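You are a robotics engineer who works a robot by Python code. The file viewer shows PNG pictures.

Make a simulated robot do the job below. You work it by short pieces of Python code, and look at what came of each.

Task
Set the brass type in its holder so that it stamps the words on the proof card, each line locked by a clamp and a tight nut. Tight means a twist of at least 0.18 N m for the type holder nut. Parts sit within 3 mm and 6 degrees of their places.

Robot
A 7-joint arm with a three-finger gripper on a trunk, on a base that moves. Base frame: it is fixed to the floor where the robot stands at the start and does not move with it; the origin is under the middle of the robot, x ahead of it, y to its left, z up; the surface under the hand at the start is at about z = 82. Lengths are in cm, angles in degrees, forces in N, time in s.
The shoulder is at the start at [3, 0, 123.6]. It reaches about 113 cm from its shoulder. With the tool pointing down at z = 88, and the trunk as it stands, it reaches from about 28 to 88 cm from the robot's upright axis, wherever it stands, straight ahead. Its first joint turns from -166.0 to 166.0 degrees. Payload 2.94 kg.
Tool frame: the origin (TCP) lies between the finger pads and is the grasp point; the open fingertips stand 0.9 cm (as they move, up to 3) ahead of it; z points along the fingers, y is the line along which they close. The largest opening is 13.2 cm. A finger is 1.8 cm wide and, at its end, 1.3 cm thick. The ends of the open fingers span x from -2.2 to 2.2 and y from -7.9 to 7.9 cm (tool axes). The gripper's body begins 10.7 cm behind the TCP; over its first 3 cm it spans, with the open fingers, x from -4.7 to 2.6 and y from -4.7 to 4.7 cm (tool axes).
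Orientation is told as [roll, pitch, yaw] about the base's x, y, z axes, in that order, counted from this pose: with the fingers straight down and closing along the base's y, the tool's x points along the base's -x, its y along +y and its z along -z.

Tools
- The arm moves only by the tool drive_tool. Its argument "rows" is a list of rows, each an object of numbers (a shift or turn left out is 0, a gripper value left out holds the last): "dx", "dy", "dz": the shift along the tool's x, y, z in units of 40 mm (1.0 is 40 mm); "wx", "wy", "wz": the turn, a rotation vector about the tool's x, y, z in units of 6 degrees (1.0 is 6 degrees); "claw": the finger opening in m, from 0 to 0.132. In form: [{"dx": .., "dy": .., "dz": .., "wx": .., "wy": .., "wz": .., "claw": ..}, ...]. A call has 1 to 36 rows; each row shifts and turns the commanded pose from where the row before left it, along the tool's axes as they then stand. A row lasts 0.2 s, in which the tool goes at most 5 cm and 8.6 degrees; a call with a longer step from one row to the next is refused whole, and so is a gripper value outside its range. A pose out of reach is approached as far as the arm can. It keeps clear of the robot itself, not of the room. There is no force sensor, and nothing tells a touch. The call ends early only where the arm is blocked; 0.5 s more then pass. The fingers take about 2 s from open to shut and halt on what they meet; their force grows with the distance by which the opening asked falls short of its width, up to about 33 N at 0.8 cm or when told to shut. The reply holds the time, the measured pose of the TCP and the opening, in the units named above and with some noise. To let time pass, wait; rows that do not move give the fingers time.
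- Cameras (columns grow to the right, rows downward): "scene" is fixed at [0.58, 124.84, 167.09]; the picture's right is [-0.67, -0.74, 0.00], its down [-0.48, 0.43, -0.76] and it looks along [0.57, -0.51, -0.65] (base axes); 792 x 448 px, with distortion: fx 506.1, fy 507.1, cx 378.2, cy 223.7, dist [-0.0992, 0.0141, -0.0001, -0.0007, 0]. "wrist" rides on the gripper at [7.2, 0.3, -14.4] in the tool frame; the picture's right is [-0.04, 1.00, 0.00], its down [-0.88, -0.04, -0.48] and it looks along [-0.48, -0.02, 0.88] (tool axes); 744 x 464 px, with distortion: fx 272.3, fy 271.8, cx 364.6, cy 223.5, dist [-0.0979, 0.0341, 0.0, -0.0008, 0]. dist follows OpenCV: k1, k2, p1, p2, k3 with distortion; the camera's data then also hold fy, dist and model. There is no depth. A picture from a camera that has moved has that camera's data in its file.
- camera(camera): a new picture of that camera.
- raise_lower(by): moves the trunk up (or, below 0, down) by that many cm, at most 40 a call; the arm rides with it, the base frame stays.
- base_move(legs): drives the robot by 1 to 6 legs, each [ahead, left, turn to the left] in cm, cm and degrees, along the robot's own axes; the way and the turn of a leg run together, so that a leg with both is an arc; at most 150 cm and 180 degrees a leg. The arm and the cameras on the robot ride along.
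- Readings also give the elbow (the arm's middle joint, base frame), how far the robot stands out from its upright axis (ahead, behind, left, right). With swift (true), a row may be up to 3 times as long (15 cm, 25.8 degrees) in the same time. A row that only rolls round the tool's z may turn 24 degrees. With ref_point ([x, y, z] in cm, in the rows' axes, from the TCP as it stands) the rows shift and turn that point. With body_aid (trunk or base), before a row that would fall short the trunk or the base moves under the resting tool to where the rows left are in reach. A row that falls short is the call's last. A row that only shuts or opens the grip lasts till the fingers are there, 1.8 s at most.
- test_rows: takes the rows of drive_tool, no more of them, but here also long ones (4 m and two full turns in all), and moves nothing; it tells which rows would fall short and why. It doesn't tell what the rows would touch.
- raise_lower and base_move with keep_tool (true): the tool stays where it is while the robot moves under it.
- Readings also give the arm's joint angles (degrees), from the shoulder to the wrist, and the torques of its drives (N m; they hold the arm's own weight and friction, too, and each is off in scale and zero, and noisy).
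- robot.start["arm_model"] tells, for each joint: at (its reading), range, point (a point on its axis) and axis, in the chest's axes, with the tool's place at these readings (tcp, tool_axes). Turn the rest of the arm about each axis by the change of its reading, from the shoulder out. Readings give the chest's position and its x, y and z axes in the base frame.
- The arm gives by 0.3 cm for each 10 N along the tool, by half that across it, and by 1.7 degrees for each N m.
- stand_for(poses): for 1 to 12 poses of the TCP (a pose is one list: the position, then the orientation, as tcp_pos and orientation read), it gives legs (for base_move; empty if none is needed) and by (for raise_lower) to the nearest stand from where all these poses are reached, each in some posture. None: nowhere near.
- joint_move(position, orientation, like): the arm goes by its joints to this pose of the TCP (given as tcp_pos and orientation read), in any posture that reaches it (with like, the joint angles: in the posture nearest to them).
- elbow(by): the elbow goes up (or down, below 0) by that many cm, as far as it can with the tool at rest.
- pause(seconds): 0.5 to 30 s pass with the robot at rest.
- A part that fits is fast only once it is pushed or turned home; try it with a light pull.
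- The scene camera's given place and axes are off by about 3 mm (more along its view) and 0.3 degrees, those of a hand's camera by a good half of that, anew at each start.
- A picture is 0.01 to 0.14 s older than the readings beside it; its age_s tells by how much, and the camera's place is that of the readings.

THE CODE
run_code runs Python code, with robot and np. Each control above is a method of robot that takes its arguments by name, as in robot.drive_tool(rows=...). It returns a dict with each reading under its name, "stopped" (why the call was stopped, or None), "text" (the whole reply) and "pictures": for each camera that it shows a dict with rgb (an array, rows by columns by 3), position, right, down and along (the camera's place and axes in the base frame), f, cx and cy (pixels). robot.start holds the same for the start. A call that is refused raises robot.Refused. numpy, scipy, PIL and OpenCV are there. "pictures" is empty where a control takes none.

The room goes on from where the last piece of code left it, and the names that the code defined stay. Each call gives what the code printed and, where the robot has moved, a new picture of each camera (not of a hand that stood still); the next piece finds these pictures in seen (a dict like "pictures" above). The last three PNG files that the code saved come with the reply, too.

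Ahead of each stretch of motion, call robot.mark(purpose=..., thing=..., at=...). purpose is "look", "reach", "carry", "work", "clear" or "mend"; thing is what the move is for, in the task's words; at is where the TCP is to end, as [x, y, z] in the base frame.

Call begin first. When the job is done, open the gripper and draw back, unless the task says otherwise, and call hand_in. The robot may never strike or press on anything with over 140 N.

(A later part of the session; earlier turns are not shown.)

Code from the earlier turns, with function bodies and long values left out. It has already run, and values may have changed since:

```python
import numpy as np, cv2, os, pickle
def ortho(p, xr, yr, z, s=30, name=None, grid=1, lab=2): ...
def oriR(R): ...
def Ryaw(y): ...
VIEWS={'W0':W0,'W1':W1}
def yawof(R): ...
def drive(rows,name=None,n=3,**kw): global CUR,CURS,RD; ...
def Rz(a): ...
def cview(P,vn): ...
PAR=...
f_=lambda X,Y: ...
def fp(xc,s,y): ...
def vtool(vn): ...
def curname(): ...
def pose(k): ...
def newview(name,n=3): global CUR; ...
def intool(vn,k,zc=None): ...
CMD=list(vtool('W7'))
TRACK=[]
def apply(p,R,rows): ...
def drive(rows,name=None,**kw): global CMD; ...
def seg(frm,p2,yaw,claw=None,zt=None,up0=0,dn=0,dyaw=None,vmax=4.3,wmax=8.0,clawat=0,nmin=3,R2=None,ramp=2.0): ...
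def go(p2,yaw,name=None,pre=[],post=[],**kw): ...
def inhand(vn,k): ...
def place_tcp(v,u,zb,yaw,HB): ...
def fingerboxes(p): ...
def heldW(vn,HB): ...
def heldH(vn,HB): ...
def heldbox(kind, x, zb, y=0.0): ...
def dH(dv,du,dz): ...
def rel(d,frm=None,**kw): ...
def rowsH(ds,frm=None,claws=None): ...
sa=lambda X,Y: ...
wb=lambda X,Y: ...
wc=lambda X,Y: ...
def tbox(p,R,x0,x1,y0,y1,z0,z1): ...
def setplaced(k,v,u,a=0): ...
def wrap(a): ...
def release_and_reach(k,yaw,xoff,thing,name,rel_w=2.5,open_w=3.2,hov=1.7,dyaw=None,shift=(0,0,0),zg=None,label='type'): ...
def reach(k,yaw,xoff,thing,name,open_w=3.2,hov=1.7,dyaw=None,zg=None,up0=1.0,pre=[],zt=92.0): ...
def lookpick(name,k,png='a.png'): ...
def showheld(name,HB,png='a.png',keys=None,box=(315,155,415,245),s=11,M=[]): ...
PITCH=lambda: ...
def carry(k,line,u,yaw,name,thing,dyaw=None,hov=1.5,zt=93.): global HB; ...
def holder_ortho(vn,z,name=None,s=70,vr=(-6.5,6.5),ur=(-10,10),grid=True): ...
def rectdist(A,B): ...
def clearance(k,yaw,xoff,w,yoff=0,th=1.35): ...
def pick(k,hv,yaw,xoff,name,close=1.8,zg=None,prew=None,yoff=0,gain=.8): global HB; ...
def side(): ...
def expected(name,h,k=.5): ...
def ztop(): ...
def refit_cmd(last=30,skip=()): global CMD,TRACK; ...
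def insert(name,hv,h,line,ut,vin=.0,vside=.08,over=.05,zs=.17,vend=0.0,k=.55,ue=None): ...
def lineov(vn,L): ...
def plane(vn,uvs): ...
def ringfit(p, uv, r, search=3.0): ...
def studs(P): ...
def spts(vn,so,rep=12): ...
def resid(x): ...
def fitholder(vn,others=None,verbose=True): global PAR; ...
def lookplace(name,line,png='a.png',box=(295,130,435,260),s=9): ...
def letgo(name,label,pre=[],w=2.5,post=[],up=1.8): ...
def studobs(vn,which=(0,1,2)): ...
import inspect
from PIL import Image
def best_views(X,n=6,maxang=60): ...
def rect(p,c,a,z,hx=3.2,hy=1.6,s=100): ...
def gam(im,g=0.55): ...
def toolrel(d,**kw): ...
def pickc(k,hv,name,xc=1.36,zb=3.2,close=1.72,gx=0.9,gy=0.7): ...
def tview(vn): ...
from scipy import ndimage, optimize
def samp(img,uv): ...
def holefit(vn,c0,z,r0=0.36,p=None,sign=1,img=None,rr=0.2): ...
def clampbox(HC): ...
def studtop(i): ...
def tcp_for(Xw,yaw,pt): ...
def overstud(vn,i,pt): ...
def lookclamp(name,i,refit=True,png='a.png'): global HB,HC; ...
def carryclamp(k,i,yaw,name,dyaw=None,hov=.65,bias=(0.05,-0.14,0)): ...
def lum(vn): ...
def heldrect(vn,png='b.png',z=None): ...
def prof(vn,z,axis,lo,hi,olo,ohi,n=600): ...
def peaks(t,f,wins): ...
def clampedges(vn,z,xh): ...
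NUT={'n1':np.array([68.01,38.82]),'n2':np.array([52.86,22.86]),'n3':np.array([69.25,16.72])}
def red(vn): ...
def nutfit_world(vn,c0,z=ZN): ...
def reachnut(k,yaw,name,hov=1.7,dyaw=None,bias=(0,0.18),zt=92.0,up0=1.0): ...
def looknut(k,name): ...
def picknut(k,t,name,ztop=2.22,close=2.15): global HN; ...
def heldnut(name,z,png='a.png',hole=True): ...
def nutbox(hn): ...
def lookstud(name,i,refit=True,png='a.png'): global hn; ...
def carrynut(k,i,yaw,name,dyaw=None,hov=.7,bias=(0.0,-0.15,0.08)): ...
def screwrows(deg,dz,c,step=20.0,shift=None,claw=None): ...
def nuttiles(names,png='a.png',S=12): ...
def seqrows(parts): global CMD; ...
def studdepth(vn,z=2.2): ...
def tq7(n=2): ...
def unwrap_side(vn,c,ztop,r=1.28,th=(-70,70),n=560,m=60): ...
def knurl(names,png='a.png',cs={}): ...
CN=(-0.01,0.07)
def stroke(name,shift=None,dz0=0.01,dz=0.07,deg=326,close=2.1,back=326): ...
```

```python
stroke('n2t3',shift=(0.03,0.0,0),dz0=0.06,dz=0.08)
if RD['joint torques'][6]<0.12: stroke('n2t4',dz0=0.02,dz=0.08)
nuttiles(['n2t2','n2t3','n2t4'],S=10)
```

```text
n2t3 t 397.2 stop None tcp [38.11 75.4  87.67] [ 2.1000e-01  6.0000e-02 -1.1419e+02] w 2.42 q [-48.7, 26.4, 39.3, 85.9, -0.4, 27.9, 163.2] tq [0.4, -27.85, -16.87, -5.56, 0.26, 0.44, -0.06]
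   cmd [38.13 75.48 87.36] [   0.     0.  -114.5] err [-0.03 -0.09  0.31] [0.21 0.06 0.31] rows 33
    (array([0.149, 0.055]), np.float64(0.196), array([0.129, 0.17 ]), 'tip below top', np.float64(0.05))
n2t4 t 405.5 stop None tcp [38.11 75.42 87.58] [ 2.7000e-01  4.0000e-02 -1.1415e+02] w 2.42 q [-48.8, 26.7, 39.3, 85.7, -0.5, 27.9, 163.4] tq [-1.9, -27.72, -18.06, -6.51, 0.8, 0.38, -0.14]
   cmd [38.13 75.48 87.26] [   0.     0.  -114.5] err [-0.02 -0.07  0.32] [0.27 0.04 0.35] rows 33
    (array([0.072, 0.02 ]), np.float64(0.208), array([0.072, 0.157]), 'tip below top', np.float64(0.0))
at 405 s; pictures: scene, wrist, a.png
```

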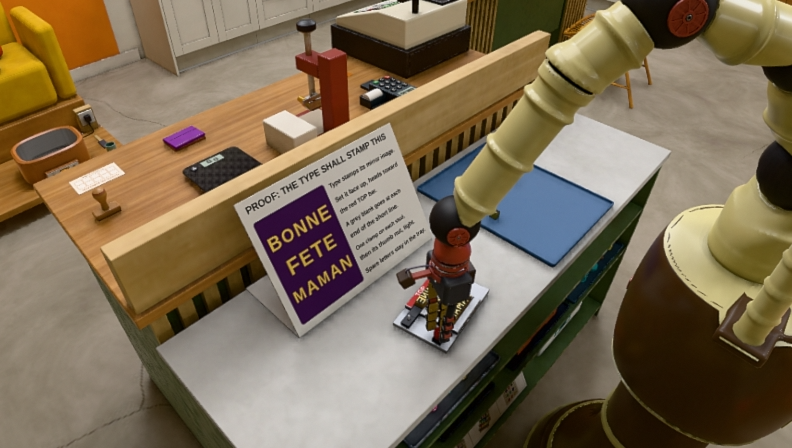

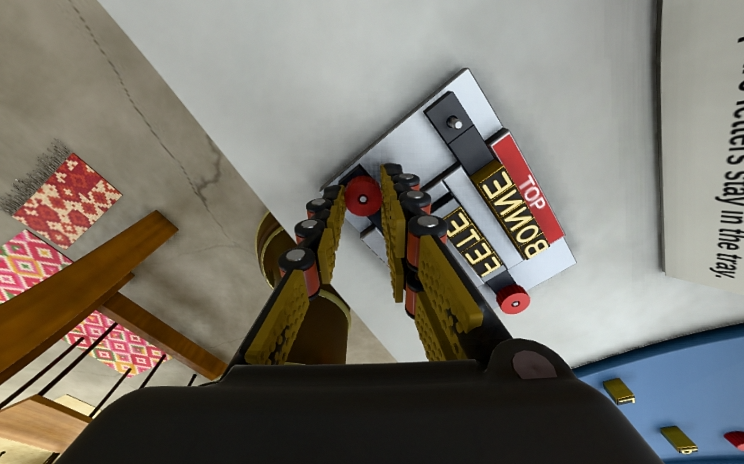

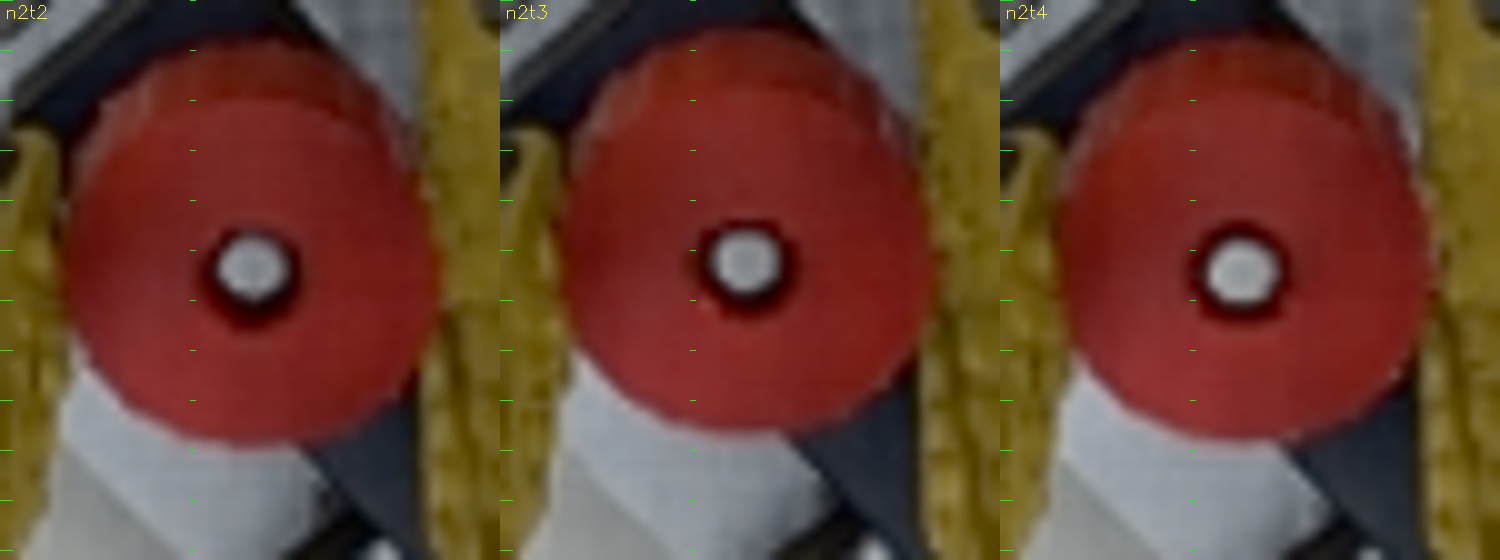

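```python
def nutcentre(vn,z=2.3):
    # centre from the dark ring between stud tip and nut, robust to the background
    img=np.asarray(VIEWS[vn]['rgb'],float)
    c0=studdepth(vn,z)[0]
    c,r,e=holefit(vn,c0,z,r0=0.37,img=img[...,0]-0.5*(img[...,1]+img[...,2]),rr=.15)
    return c,r,c0
def phase(vn,z=2.3):
    c,r,c0=nutcentre(vn,z)
    u=unwrap_side(vn,c,z,th=(-50,50),n=400,m=60)[16:44].sum(-1).mean(0)
    u=np.log(u+5); hp=u-ndimage.gaussian_filter1d(u,30); th=np.linspace(-50,50,400); w=np.hanning(400)**.5
    s=(hp*w*np.exp(-1j*np.radians(20*th))).sum()/w.sum()
    return round(float((-np.degrees(np.angle(s))/20)%18),1),round(float(abs(s)*1000),1),np.round(c,2),round(float((c0[0]-c[0])/0.425),2)
for vn in ['n1q3','n1t1','n1t2','n1t3','n1t4','n1t5','n1t6','n1t7','n1t8','n1t9','n1t10','n1u1','n1u2','n1u3','n1v1','n1v2','n1v3','n1v4','n1v5','n1w0','n1w1','n1w2','n1w3','n2q2','n2t1','n2t2','n2t3','n2t4']:
    print(vn,phase(vn))
```

```text
n1q3 (8.0, 38.2, array([-0.01,  0.11]), 0.1)
n1t1 (0.7, 22.2, array([-0.09,  0.08]), 0.25)
n1t2 (4.3, 39.7, array([-0.1 ,  0.08]), 0.27)
n1t3 (14.4, 19.5, array([-0.03,  0.1 ]), 0.17)
n1t4 (2.5, 44.7, array([-0.06,  0.08]), 0.18)
n1t5 (15.4, 15.2, array([-0.03,  0.07]), 0.11)
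n1t6 (4.9, 39.9, array([-0.04,  0.07]), 0.1)
n1t7 (0.8, 17.6, array([-0.08,  0.02]), 0.08)
n1t8 (1.1, 8.9, array([-0.08,  0.01]), 0.07)
n1t9 (0.2, 45.4, array([-0.08,  0.02]), 0.04)
n1t10 (7.5, 38.7, array([-0.07,  0.01]), 0.01)
n1u1 (4.2, 12.3, array([-0.06,  0.08]), -0.11)
n1u2 (2.9, 40.5, array([-0.02,  0.08]), 0.03)
n1u3 (17.5, 57.6, array([-0.05,  0.09]), 0.01)
n1v1 (12.8, 33.8, array([-0.07,  0.07]), -0.02)
n1v2 (6.9, 14.6, array([0.06, 0.02]), -0.06)
n1v3 (3.2, 41.3, array([0.03, 0.08]), -0.0)
n1v4 (3.2, 38.5, array([0.03, 0.08]), -0.01)
n1v5 (13.1, 26.0, array([-0.14,  0.01]), 0.01)
n1w0 (13.8, 27.0, array([-0.14,  0.01]), 0.01)
n1w1 (12.0, 34.1, array([-0.13,  0.01]), 0.02)
n1w2 (10.1, 31.4, array([-0.13,  0.02]), -0.01)
n1w3 (8.8, 26.6, array([-0.13,  0.02]), -0.01)
n2q2 (0.7, 14.2, array([0.02, 0.07]), 0.37)
n2t1 (7.6, 18.9, array([-0.06,  0.1 ]), 0.26)
n2t2 (7.3, 15.4, array([-0.01,  0.1 ]), 0.16)
n2t3 (8.4, 18.3, array([0.07, 0.06]), 0.1)
n2t4 (4.8, 20.5, array([0.01, 0.01]), 0.05)
at 405 s; pictures: none, as the robot has not moved
```

```python
stroke('n2t5',dz0=0.02,dz=0.04,deg=170,close=0.0)
print(phase('n2t5'))
drive(screwrows(7,0,CN,step=2.4),'n2t6'); print(phase('n2t6'))
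knurl(['n2t5','n2t6'],cs={v:tuple(phase(v)[2]+[0.04,0]) for v in ['n2t5','n2t6']})
nuttiles(['n2t4','n2t5','n2t6'],S=10,png='b.png')
```

```text
n2t5 t 412.6 stop None tcp [38.02 75.2  87.42] [-0.15  0.21 42.3 ] w 2.42 q [-48.7, 27.0, 39.0, 85.8, -0.4, 28.1, 6.7] tq [0.46, -31.55, -21.4, -9.19, 0.48, -0.5, 0.18]
   cmd [38.23 75.39 87.2 ] [ 0.   0.  41.5] err [-0.21 -0.19  0.22] [-0.15  0.21  0.8 ] rows 26
    (array([-0.206,  0.027]), np.float64(0.206), array([-0.161,  0.049]), 'tip below top', np.float64(-0.1))
(1.4, 11.3, array([-0.22,  0.01]), 0.4)
n2t6 t 413.4 stop None tcp [38.04 75.23 87.41] [-0.09  0.2  35.55] w 2.42 q [-48.7, 27.0, 39.0, 85.8, -0.2, 28.0, 13.3] tq [0.72, -32.04, -21.22, -9.02, 0.25, -0.39, 0.14]
   cmd [38.22 75.38 87.2 ] [ 0.   0.  34.5] err [-0.18 -0.16  0.21] [-0.09  0.2   1.05] rows 3
(9.5, 0.9, array([-0.2,  0. ]), -0.07)
at 413 s; pictures: scene, wrist, a.png, b.png
```

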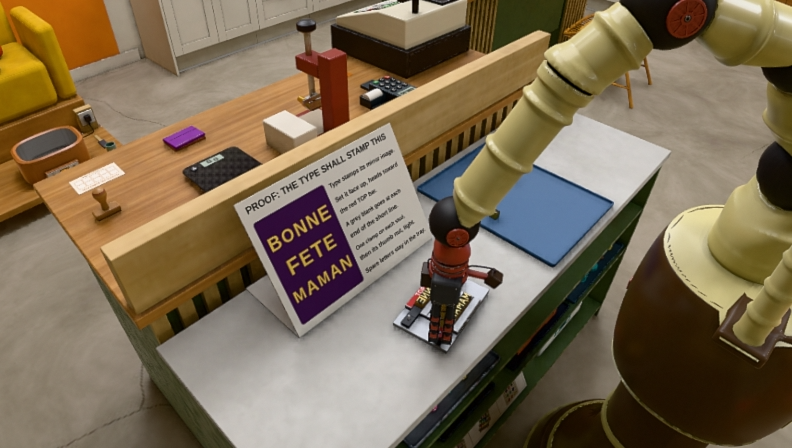

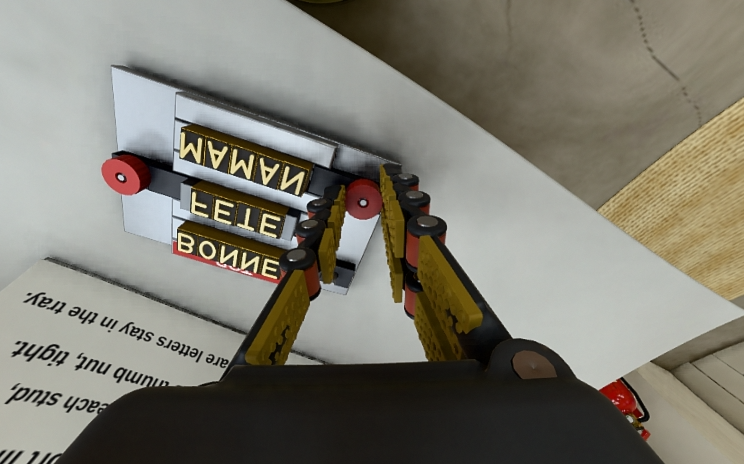

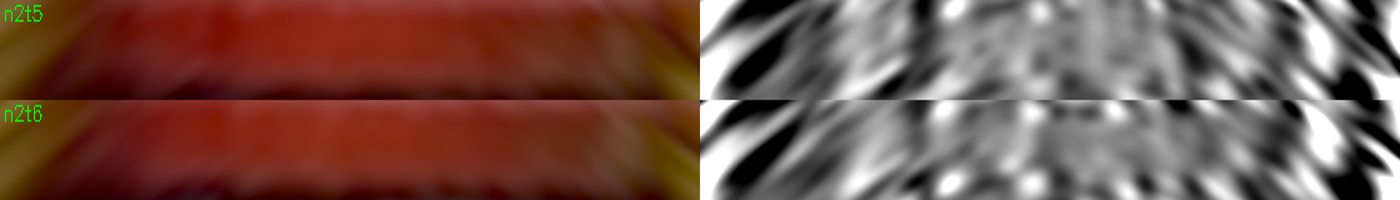

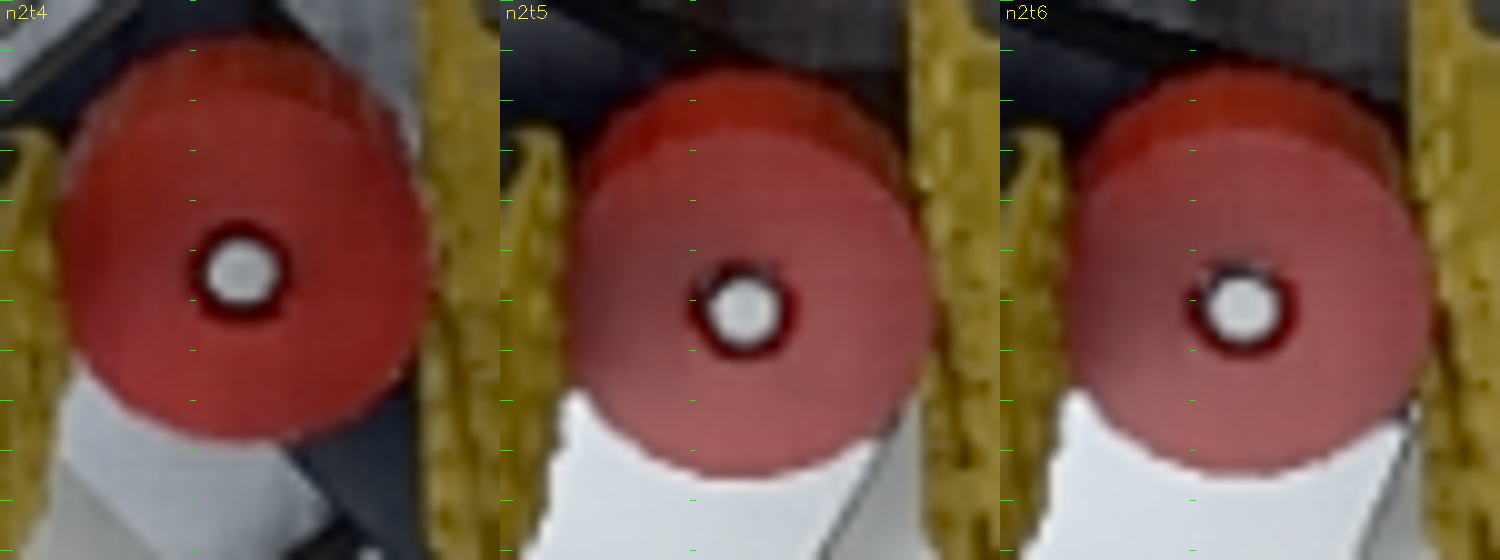

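```python
names=['n2t6']
for j in range(6):
    drive(screwrows(3,0,CN,step=1.5),'n2w%d'%j); names.append('n2w%d'%j); print('   ',phase(names[-1]))
    if RD['joint torques'][6]>0.3: break
knurl(names,cs={v:tuple(phase(v)[2]+[0.04,0]) for v in names})
```

```text
n2w0 t 414.2 stop None tcp [38.09 75.29 87.47] [-0.11  0.04 32.64] w 2.42 q [-48.7, 26.9, 39.1, 85.9, -0.1, 27.8, 16.1] tq [0.75, -31.73, -21.62, -9.19, 0.37, -0.16, 0.38]
   cmd [38.22 75.38 87.2 ] [ 0.   0.  31.5] err [-0.14 -0.09  0.26] [-0.11  0.04  1.14] rows 2
    (9.5, 5.6, array([-0.19, -0.01]), -0.08)
at 414 s; pictures: scene, wrist, a.png
```

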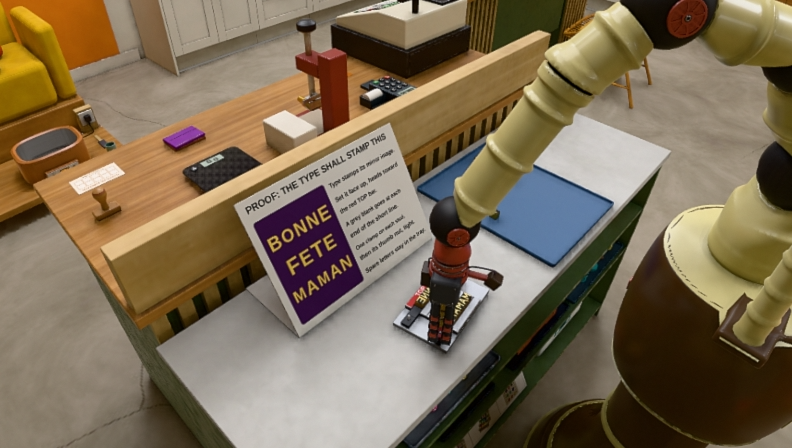

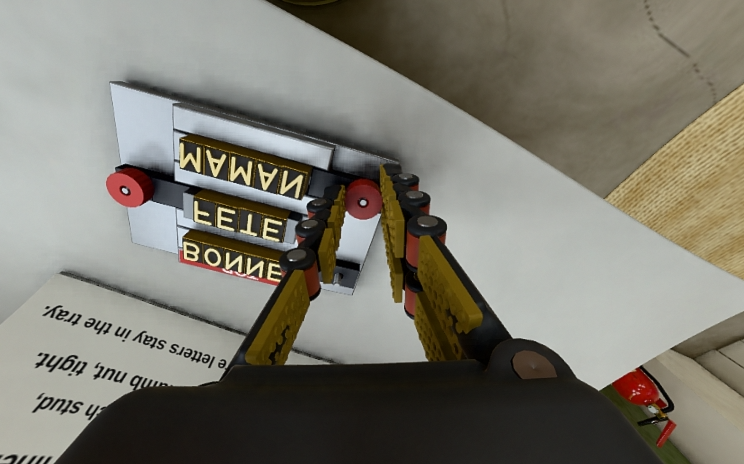

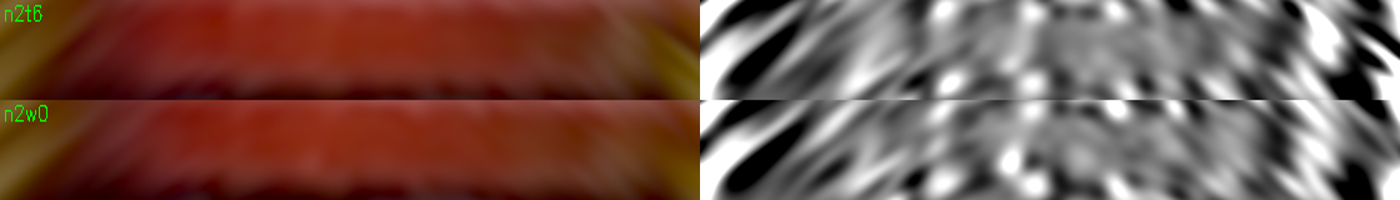

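```python
print(tq7(2))
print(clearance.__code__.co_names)
for yw in [40,60,75,90,105,120]:
    R=Ryaw(yw); c=NUT['n3']; out=[]
    boxes={'single':[(-.9,-1.75),(.9,-1.75),(.9,-3.1),(-.9,-3.1)],'pair':[(-2.2,1.75),(2.2,1.75),(2.2,3.1),(-2.2,3.1)]}
    for nm,b in boxes.items():
        b=np.array(b); pts=np.vstack([np.linspace(b[i],b[(i+1)%4],20) for i in range(4)]); W=c+pts@R[:2,:2].T
        for k in ['P','R']:
            x,y,a=pose(k); q=(W-[x,y])@Rz(a)[:2,:2]; dd=np.hypot(np.clip(abs(q[:,0])-1,0,None),np.clip(abs(q[:,1])-.8,0,None)).min()
            out.append((nm,k,round(dd,2)))
    print(yw,out)
ortho(cview(PAR,'n2g'),(60,80),(8,28),83.3,s=35,name='a.png')
```

```text
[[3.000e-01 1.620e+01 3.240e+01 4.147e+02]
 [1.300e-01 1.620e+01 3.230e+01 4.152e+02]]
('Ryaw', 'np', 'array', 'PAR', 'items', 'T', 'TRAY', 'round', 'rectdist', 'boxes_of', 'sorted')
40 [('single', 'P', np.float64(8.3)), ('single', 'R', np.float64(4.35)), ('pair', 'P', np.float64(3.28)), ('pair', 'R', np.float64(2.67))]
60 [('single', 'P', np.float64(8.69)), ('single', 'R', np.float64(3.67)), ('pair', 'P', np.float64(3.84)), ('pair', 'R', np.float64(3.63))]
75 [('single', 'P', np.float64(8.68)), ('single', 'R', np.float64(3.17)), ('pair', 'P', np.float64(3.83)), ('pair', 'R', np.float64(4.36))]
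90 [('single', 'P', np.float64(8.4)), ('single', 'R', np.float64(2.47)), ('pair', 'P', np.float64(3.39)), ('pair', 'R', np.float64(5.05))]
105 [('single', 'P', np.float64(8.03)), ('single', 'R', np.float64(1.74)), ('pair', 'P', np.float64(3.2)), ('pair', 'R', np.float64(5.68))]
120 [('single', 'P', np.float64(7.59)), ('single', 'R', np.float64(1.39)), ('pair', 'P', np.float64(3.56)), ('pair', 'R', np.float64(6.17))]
at 415 s; pictures: scene, wrist, a.png
```

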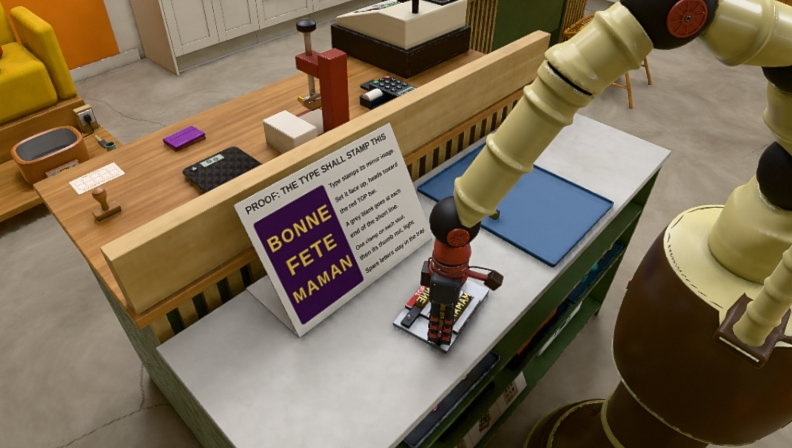

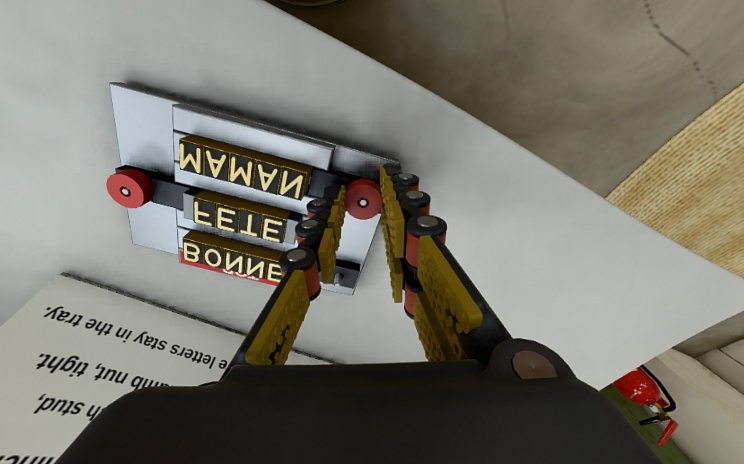

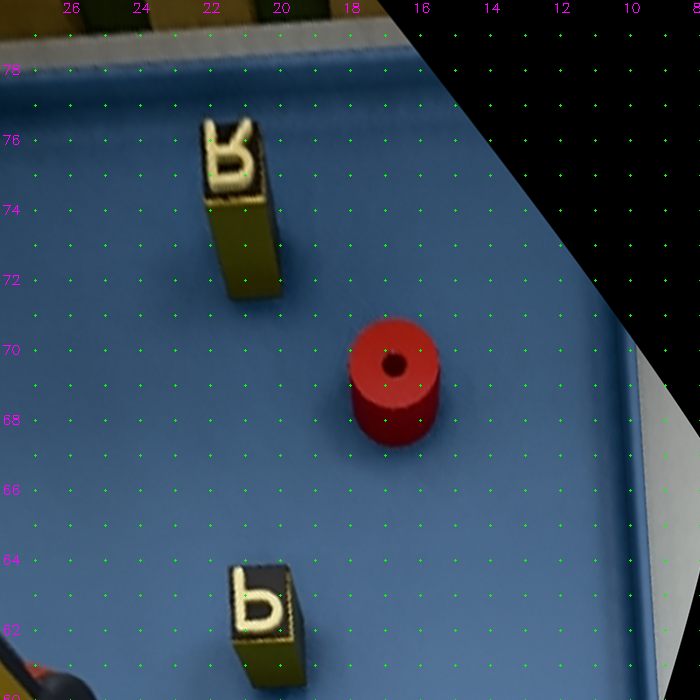

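```python
names=['n2w0']
for j in range(2):
    drive(screwrows(9,0,CN,step=3),'n2x%d'%j); names.append('n2x%d'%j); print('   ',phase(names[-1]))
knurl(names,cs={v:tuple(phase(v)[2]+[0.04,0]) for v in names})
nuttiles(names,S=10,png='b.png')
```

```text
n2x0 t 416.0 stop None tcp [38.01 75.23 87.33] [ 0.14  0.1  24.03] w 2.43 q [-48.6, 26.9, 39.1, 85.9, 0.3, 27.8, 24.3] tq [1.83, -31.86, -21.73, -9.28, 0.48, -0.37, 0.46]
   cmd [38.21 75.38 87.2 ] [ 0.   0.  22.5] err [-0.2  -0.14  0.13] [0.14 0.1  1.53] rows 3
    (9.1, 4.6, array([-0.18,  0.  ]), -0.1)
n2x1 t 417.0 stop None tcp [38.15 75.2  87.33] [-0.   -0.16 14.2 ] w 2.37 q [-48.6, 26.9, 39.1, 85.9, -0.1, 27.7, 34.5] tq [0.47, -29.89, -18.02, -5.72, 0.31, 0.73, 0.2]
   cmd [38.2  75.38 87.2 ] [ 0.   0.  13.5] err [-0.05 -0.17  0.13] [-0.   -0.16  0.7 ] rows 3
    (16.3, 15.5, array([-0.01,  0.06]), -0.04)
at 417 s; pictures: scene, wrist, a.png, b.png
```

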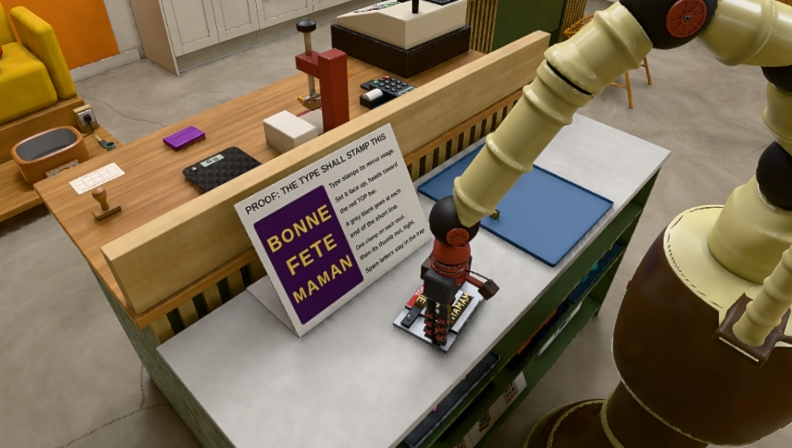

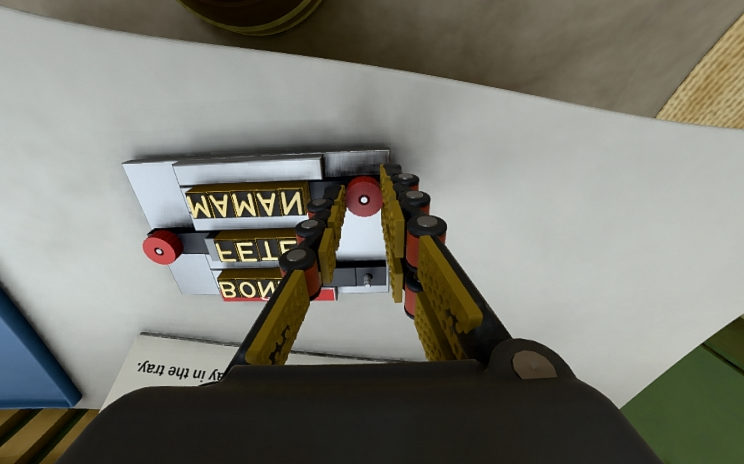

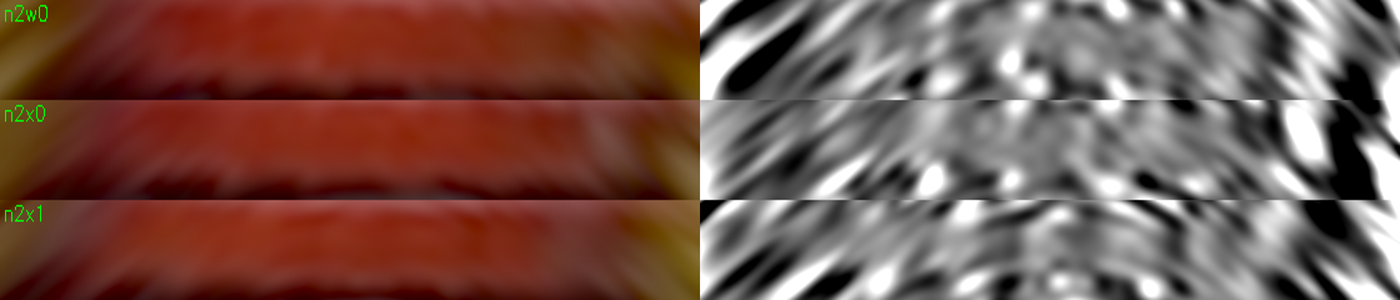

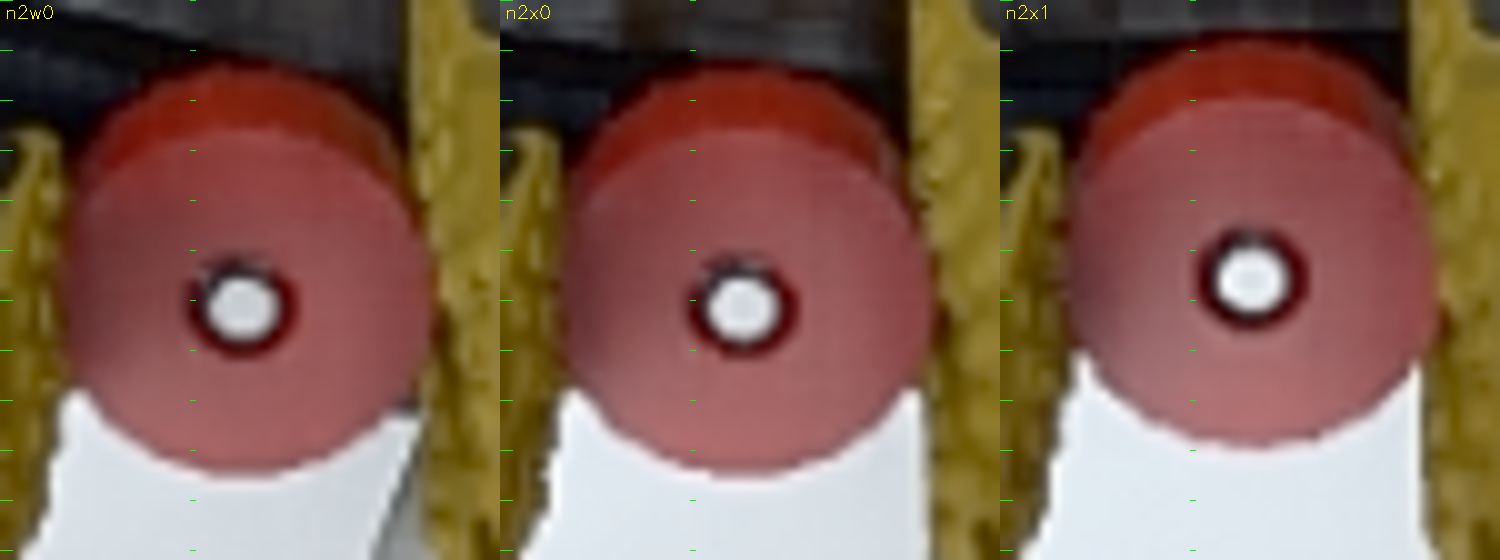

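```python
letgo('n2r','thumb nut',w=3.3,up=1.7)
Image.fromarray(gam(np.asarray(VIEWS['n2r']['rgb']),.7)[110:310,110:430]).resize((1440,900),Image.BICUBIC).save('b.png')
t=reachnut('n3',75,'n3h',dyaw=wrap(75-yawof(CMD[1])),bias=(0,0.14))
```

```text
n2r t 418.8 stop None tcp [38.31 75.27 89.33] [-1.600e-01 -1.000e-02  1.418e+01] w 3.31 q [-48.6, 25.2, 38.5, 86.8, -0.1, 29.3, 34.5] tq [0.31, -28.4, -19.26, -7.82, 0.19, 0.07, 0.0]
   cmd [38.2  75.38 88.9 ] [ 0.   0.  13.5] err [ 0.11 -0.1   0.43] [-0.16 -0.01  0.68] rows 5
n2r rms 0.32 [-0.14, 0.01, -0.12, 0.05, 0.01, -0.09] studs [(2, [0.1, 0.7])]
n3h t 423.7 stop None tcp [69.72 17.17 87.78] [-2.000e-02 -3.000e-02  7.576e+01] w 3.53 q [13.3, 44.9, 28.2, 63.6, 0.1, 43.0, -89.1] tq [0.16, -37.39, -21.75, -9.83, 0.12, 0.06, 0.03]
   cmd [69.25 16.86 87.47] [ 0.  0. 75.] err [0.47 0.31 0.31] [-0.02 -0.03  0.76] rows 19
n3h rms 0.23 103.0 {'n3h/0': -0.01, 'n3h/1': -0.02, 'n3h/2': -0.01, 'n3h/3': -0.03, 'n3h/4': -0.01, 'n3h/5': -0.03}
hole [68.88 17.26] 0.171 outer [69.04 16.91] 1.137 0.072 0.265
nut top in tool [0.09 0.85 4.19]
at 424 s; pictures: scene, wrist, b.png, a.png
```

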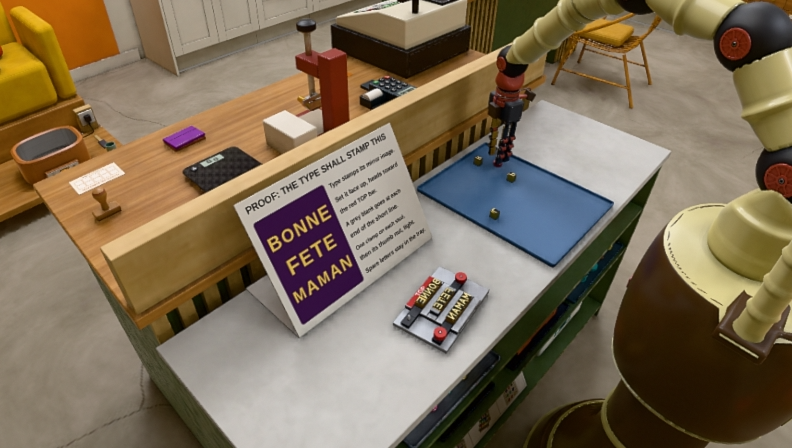

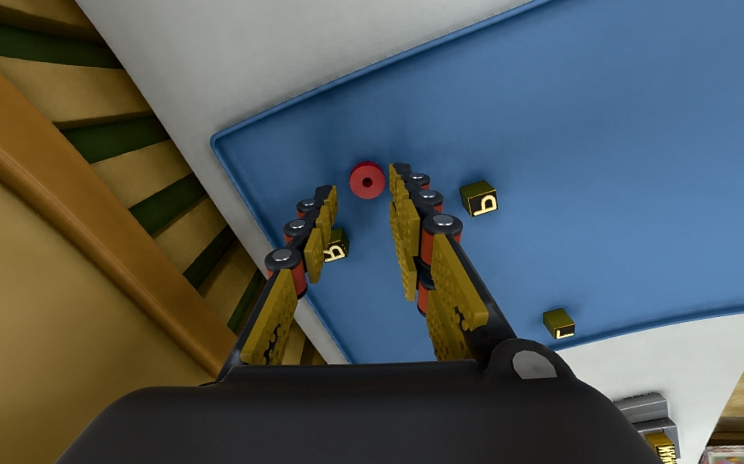

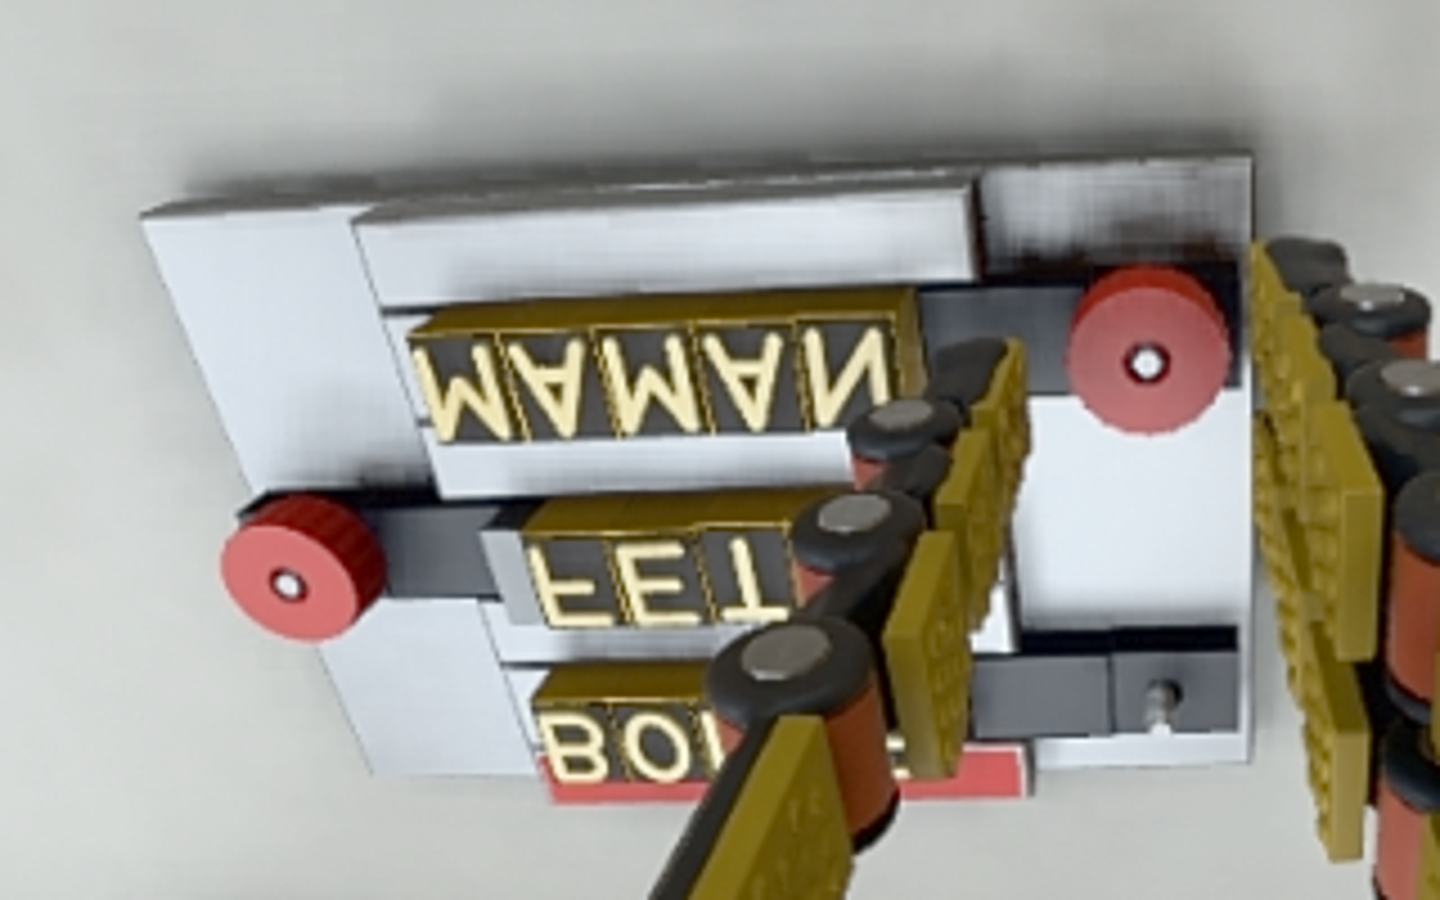

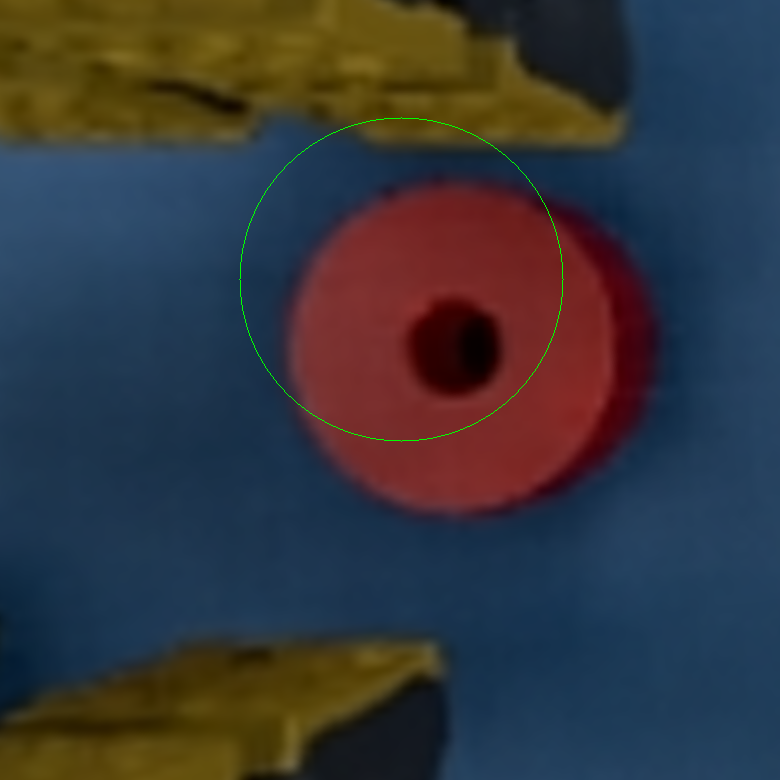

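```python
c,r,e=holefit('n3h',(0.49,0.33),4.19,img=red('n3h')); print(c,r,e)
t=np.array([c[0],c[1],4.19])
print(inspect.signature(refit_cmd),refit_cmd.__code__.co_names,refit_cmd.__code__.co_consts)
print(len(TRACK),[type(x) for x in TRACK[-1]])
for tr in TRACK[-14:]:
    try: print([np.round(x,2).tolist() if np.size(x)==3 else (np.round(oriR(x),2).tolist() if np.size(x)==9 else x) for x in tr])
    except Exception as ex: print(ex); break
```

```text
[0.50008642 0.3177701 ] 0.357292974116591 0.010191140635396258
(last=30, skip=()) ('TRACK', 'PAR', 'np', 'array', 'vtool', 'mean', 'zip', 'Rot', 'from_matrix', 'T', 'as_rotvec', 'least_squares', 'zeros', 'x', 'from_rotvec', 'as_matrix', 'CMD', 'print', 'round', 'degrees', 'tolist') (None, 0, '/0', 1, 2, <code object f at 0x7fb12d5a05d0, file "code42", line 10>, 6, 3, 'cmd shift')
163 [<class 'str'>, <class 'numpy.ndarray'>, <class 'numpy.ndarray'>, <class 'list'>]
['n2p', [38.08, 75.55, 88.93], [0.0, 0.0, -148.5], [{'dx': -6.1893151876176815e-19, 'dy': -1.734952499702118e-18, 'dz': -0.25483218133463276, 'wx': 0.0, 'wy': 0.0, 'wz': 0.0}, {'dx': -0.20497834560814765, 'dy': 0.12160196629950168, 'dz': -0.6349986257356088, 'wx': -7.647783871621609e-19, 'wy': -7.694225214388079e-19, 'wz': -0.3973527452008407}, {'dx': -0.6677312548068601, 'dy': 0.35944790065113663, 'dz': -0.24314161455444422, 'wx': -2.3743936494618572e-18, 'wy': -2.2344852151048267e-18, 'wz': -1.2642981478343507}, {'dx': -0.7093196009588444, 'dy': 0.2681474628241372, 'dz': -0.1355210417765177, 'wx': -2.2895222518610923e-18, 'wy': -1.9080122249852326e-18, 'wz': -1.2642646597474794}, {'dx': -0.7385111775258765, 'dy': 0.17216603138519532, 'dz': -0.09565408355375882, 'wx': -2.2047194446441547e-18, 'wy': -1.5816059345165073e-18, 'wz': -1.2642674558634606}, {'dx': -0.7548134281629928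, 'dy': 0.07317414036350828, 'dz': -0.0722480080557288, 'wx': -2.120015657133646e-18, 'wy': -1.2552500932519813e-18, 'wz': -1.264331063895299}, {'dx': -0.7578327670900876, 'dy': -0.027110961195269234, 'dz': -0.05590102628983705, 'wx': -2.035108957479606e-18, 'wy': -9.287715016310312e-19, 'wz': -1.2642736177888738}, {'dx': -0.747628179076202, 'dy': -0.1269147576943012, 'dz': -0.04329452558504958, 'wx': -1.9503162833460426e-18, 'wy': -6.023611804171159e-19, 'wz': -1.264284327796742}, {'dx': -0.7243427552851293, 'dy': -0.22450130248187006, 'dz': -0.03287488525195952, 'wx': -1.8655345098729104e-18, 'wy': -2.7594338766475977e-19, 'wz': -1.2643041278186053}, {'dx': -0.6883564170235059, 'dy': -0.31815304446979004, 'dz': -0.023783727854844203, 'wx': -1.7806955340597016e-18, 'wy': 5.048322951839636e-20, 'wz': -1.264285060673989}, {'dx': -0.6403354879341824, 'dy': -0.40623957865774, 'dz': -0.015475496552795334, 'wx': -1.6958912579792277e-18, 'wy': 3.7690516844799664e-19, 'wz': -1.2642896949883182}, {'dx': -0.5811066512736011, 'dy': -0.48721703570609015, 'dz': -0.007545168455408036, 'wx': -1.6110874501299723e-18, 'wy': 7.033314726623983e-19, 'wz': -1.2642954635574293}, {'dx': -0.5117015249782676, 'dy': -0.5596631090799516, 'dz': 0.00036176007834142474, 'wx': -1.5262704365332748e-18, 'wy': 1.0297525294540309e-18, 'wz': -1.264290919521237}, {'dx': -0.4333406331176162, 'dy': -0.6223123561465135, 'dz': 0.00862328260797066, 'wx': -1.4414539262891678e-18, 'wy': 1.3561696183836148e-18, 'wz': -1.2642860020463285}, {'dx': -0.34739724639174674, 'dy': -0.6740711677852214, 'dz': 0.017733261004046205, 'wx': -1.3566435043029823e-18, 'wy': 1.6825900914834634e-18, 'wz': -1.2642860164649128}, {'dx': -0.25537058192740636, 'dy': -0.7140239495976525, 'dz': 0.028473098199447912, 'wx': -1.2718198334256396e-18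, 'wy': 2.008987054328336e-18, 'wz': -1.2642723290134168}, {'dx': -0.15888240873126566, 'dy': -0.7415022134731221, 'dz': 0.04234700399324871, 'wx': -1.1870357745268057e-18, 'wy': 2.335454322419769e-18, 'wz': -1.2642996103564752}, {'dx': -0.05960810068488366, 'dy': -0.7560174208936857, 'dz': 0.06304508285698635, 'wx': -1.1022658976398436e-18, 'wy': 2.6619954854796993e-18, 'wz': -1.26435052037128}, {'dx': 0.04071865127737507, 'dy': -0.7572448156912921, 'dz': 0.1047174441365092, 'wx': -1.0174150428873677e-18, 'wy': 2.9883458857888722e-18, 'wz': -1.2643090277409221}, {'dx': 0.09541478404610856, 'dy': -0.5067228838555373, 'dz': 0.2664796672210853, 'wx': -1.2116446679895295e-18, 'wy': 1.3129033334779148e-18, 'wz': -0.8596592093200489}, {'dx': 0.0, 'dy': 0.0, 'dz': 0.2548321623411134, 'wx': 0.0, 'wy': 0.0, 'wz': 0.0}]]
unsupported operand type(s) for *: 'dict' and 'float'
at 424 s; pictures: none, as the robot has not moved
```

```python
CMD[1]=Rz(0.65)@CMD[1]; CMD[0]=CMD[0]+np.array([0.45,0.42,0.2])
t=np.array([0.52,0.33,4.19])
hn,so=picknut('n3',t,'n3g')
```

```text
n3g t 425.8 stop None tcp [69.43 16.54 85.99] [3.000e-02 5.000e-02 7.561e+01] w 2.45 q [13.8, 46.4, 28.5, 62.9, 0.2, 41.8, -89.6] tq [0.2, -37.51, -21.72, -9.8, 0.15, 0.04, -0.01]
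   cmd [69.35 16.89 85.7 ] [ 0.    0.   75.65] err [ 0.08 -0.35  0.29] [ 0.03  0.05 -0.04] rows 6
n3g rms 0.22 104.0 {'n3g/0': 0.0, 'n3g/1': 0.04, 'n3g/2': -0.04, 'n3g/3': -0.0, 'n3g/4': -0.01, 'n3g/5': 0.03}
n3g z 2.37 hole [-0.105  0.094] 0.365 0.023 outer [-0.118  0.091  1.262]
at 426 s; pictures: scene, wrist, a.png
```

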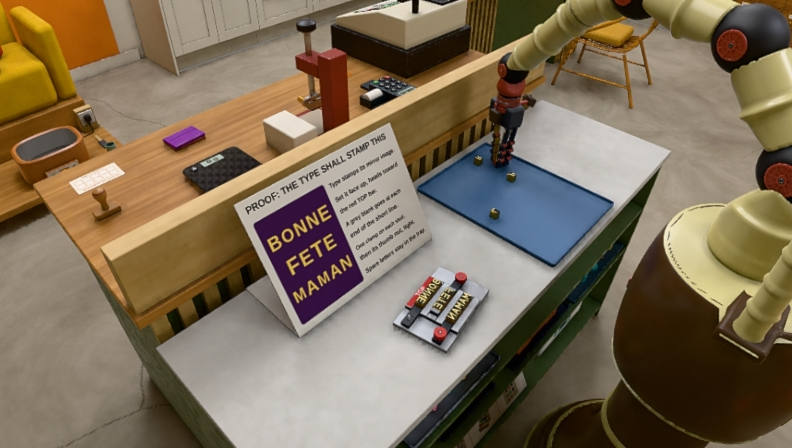

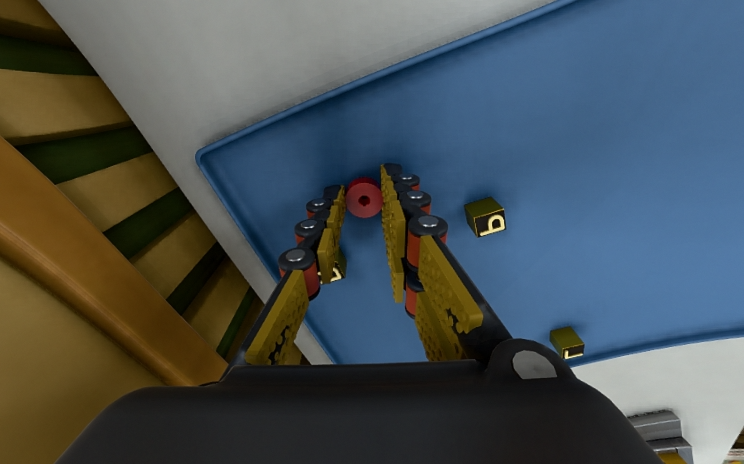

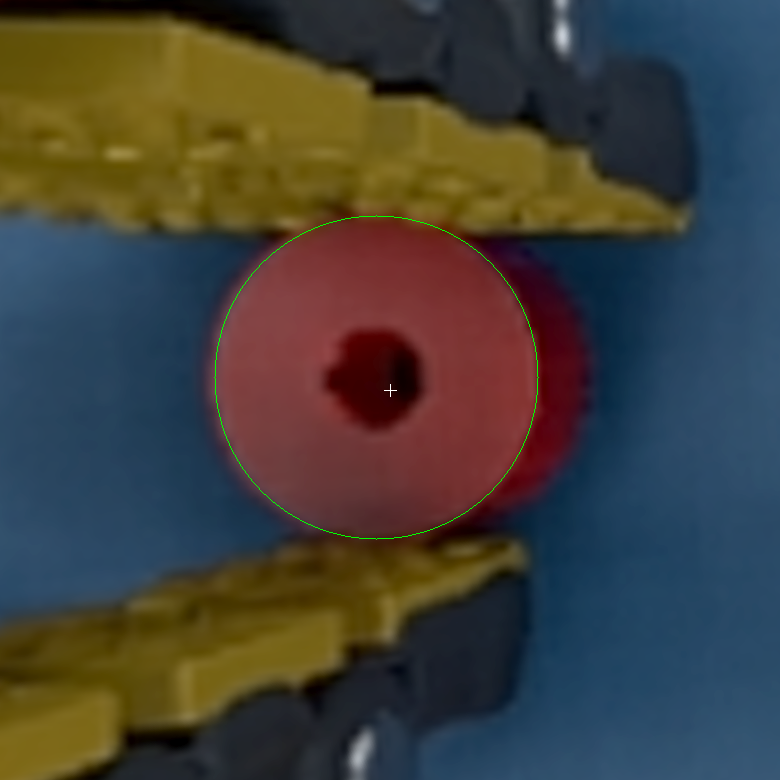

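```python
hn=np.array([-0.085,0.094,2.32])
CMD[0]=CMD[0]+np.array([0.05,-0.15,0.1])
d=carrynut('n3',0,208,'n3p',dyaw=208-yawof(CMD[1]),hov=.7,bias=(0.0,-0.08,0.05))
```

```text
n3p t 431.0 stop None tcp [45.56 77.25 89.3 ] [-1.5000e-01  1.1000e-01 -1.5207e+02] w 2.45 q [-44.6, 32.5, 34.5, 77.3, 0.1, 35.2, -163.5] tq [0.13, -32.7, -20.3, -8.65, 0.16, 0.03, 0.0]
   cmd [45.35 77.34 89.13] [   0.    0. -152.] err [ 0.22 -0.08  0.16] [-0.15  0.11 -0.07] rows 20
n3p rms 0.27 [-0.04, -0.08, -0.1, -0.01, 0.01, 0.03] studs []
hole-stud (v,u,z) [ 0.136 -0.114  0.711] vis-cmd inH [ 0.13 -0.2   0.06] [-1.5000e-01  9.0000e-02 -1.5204e+02]
at 431 s; pictures: scene, wrist, a.png
```

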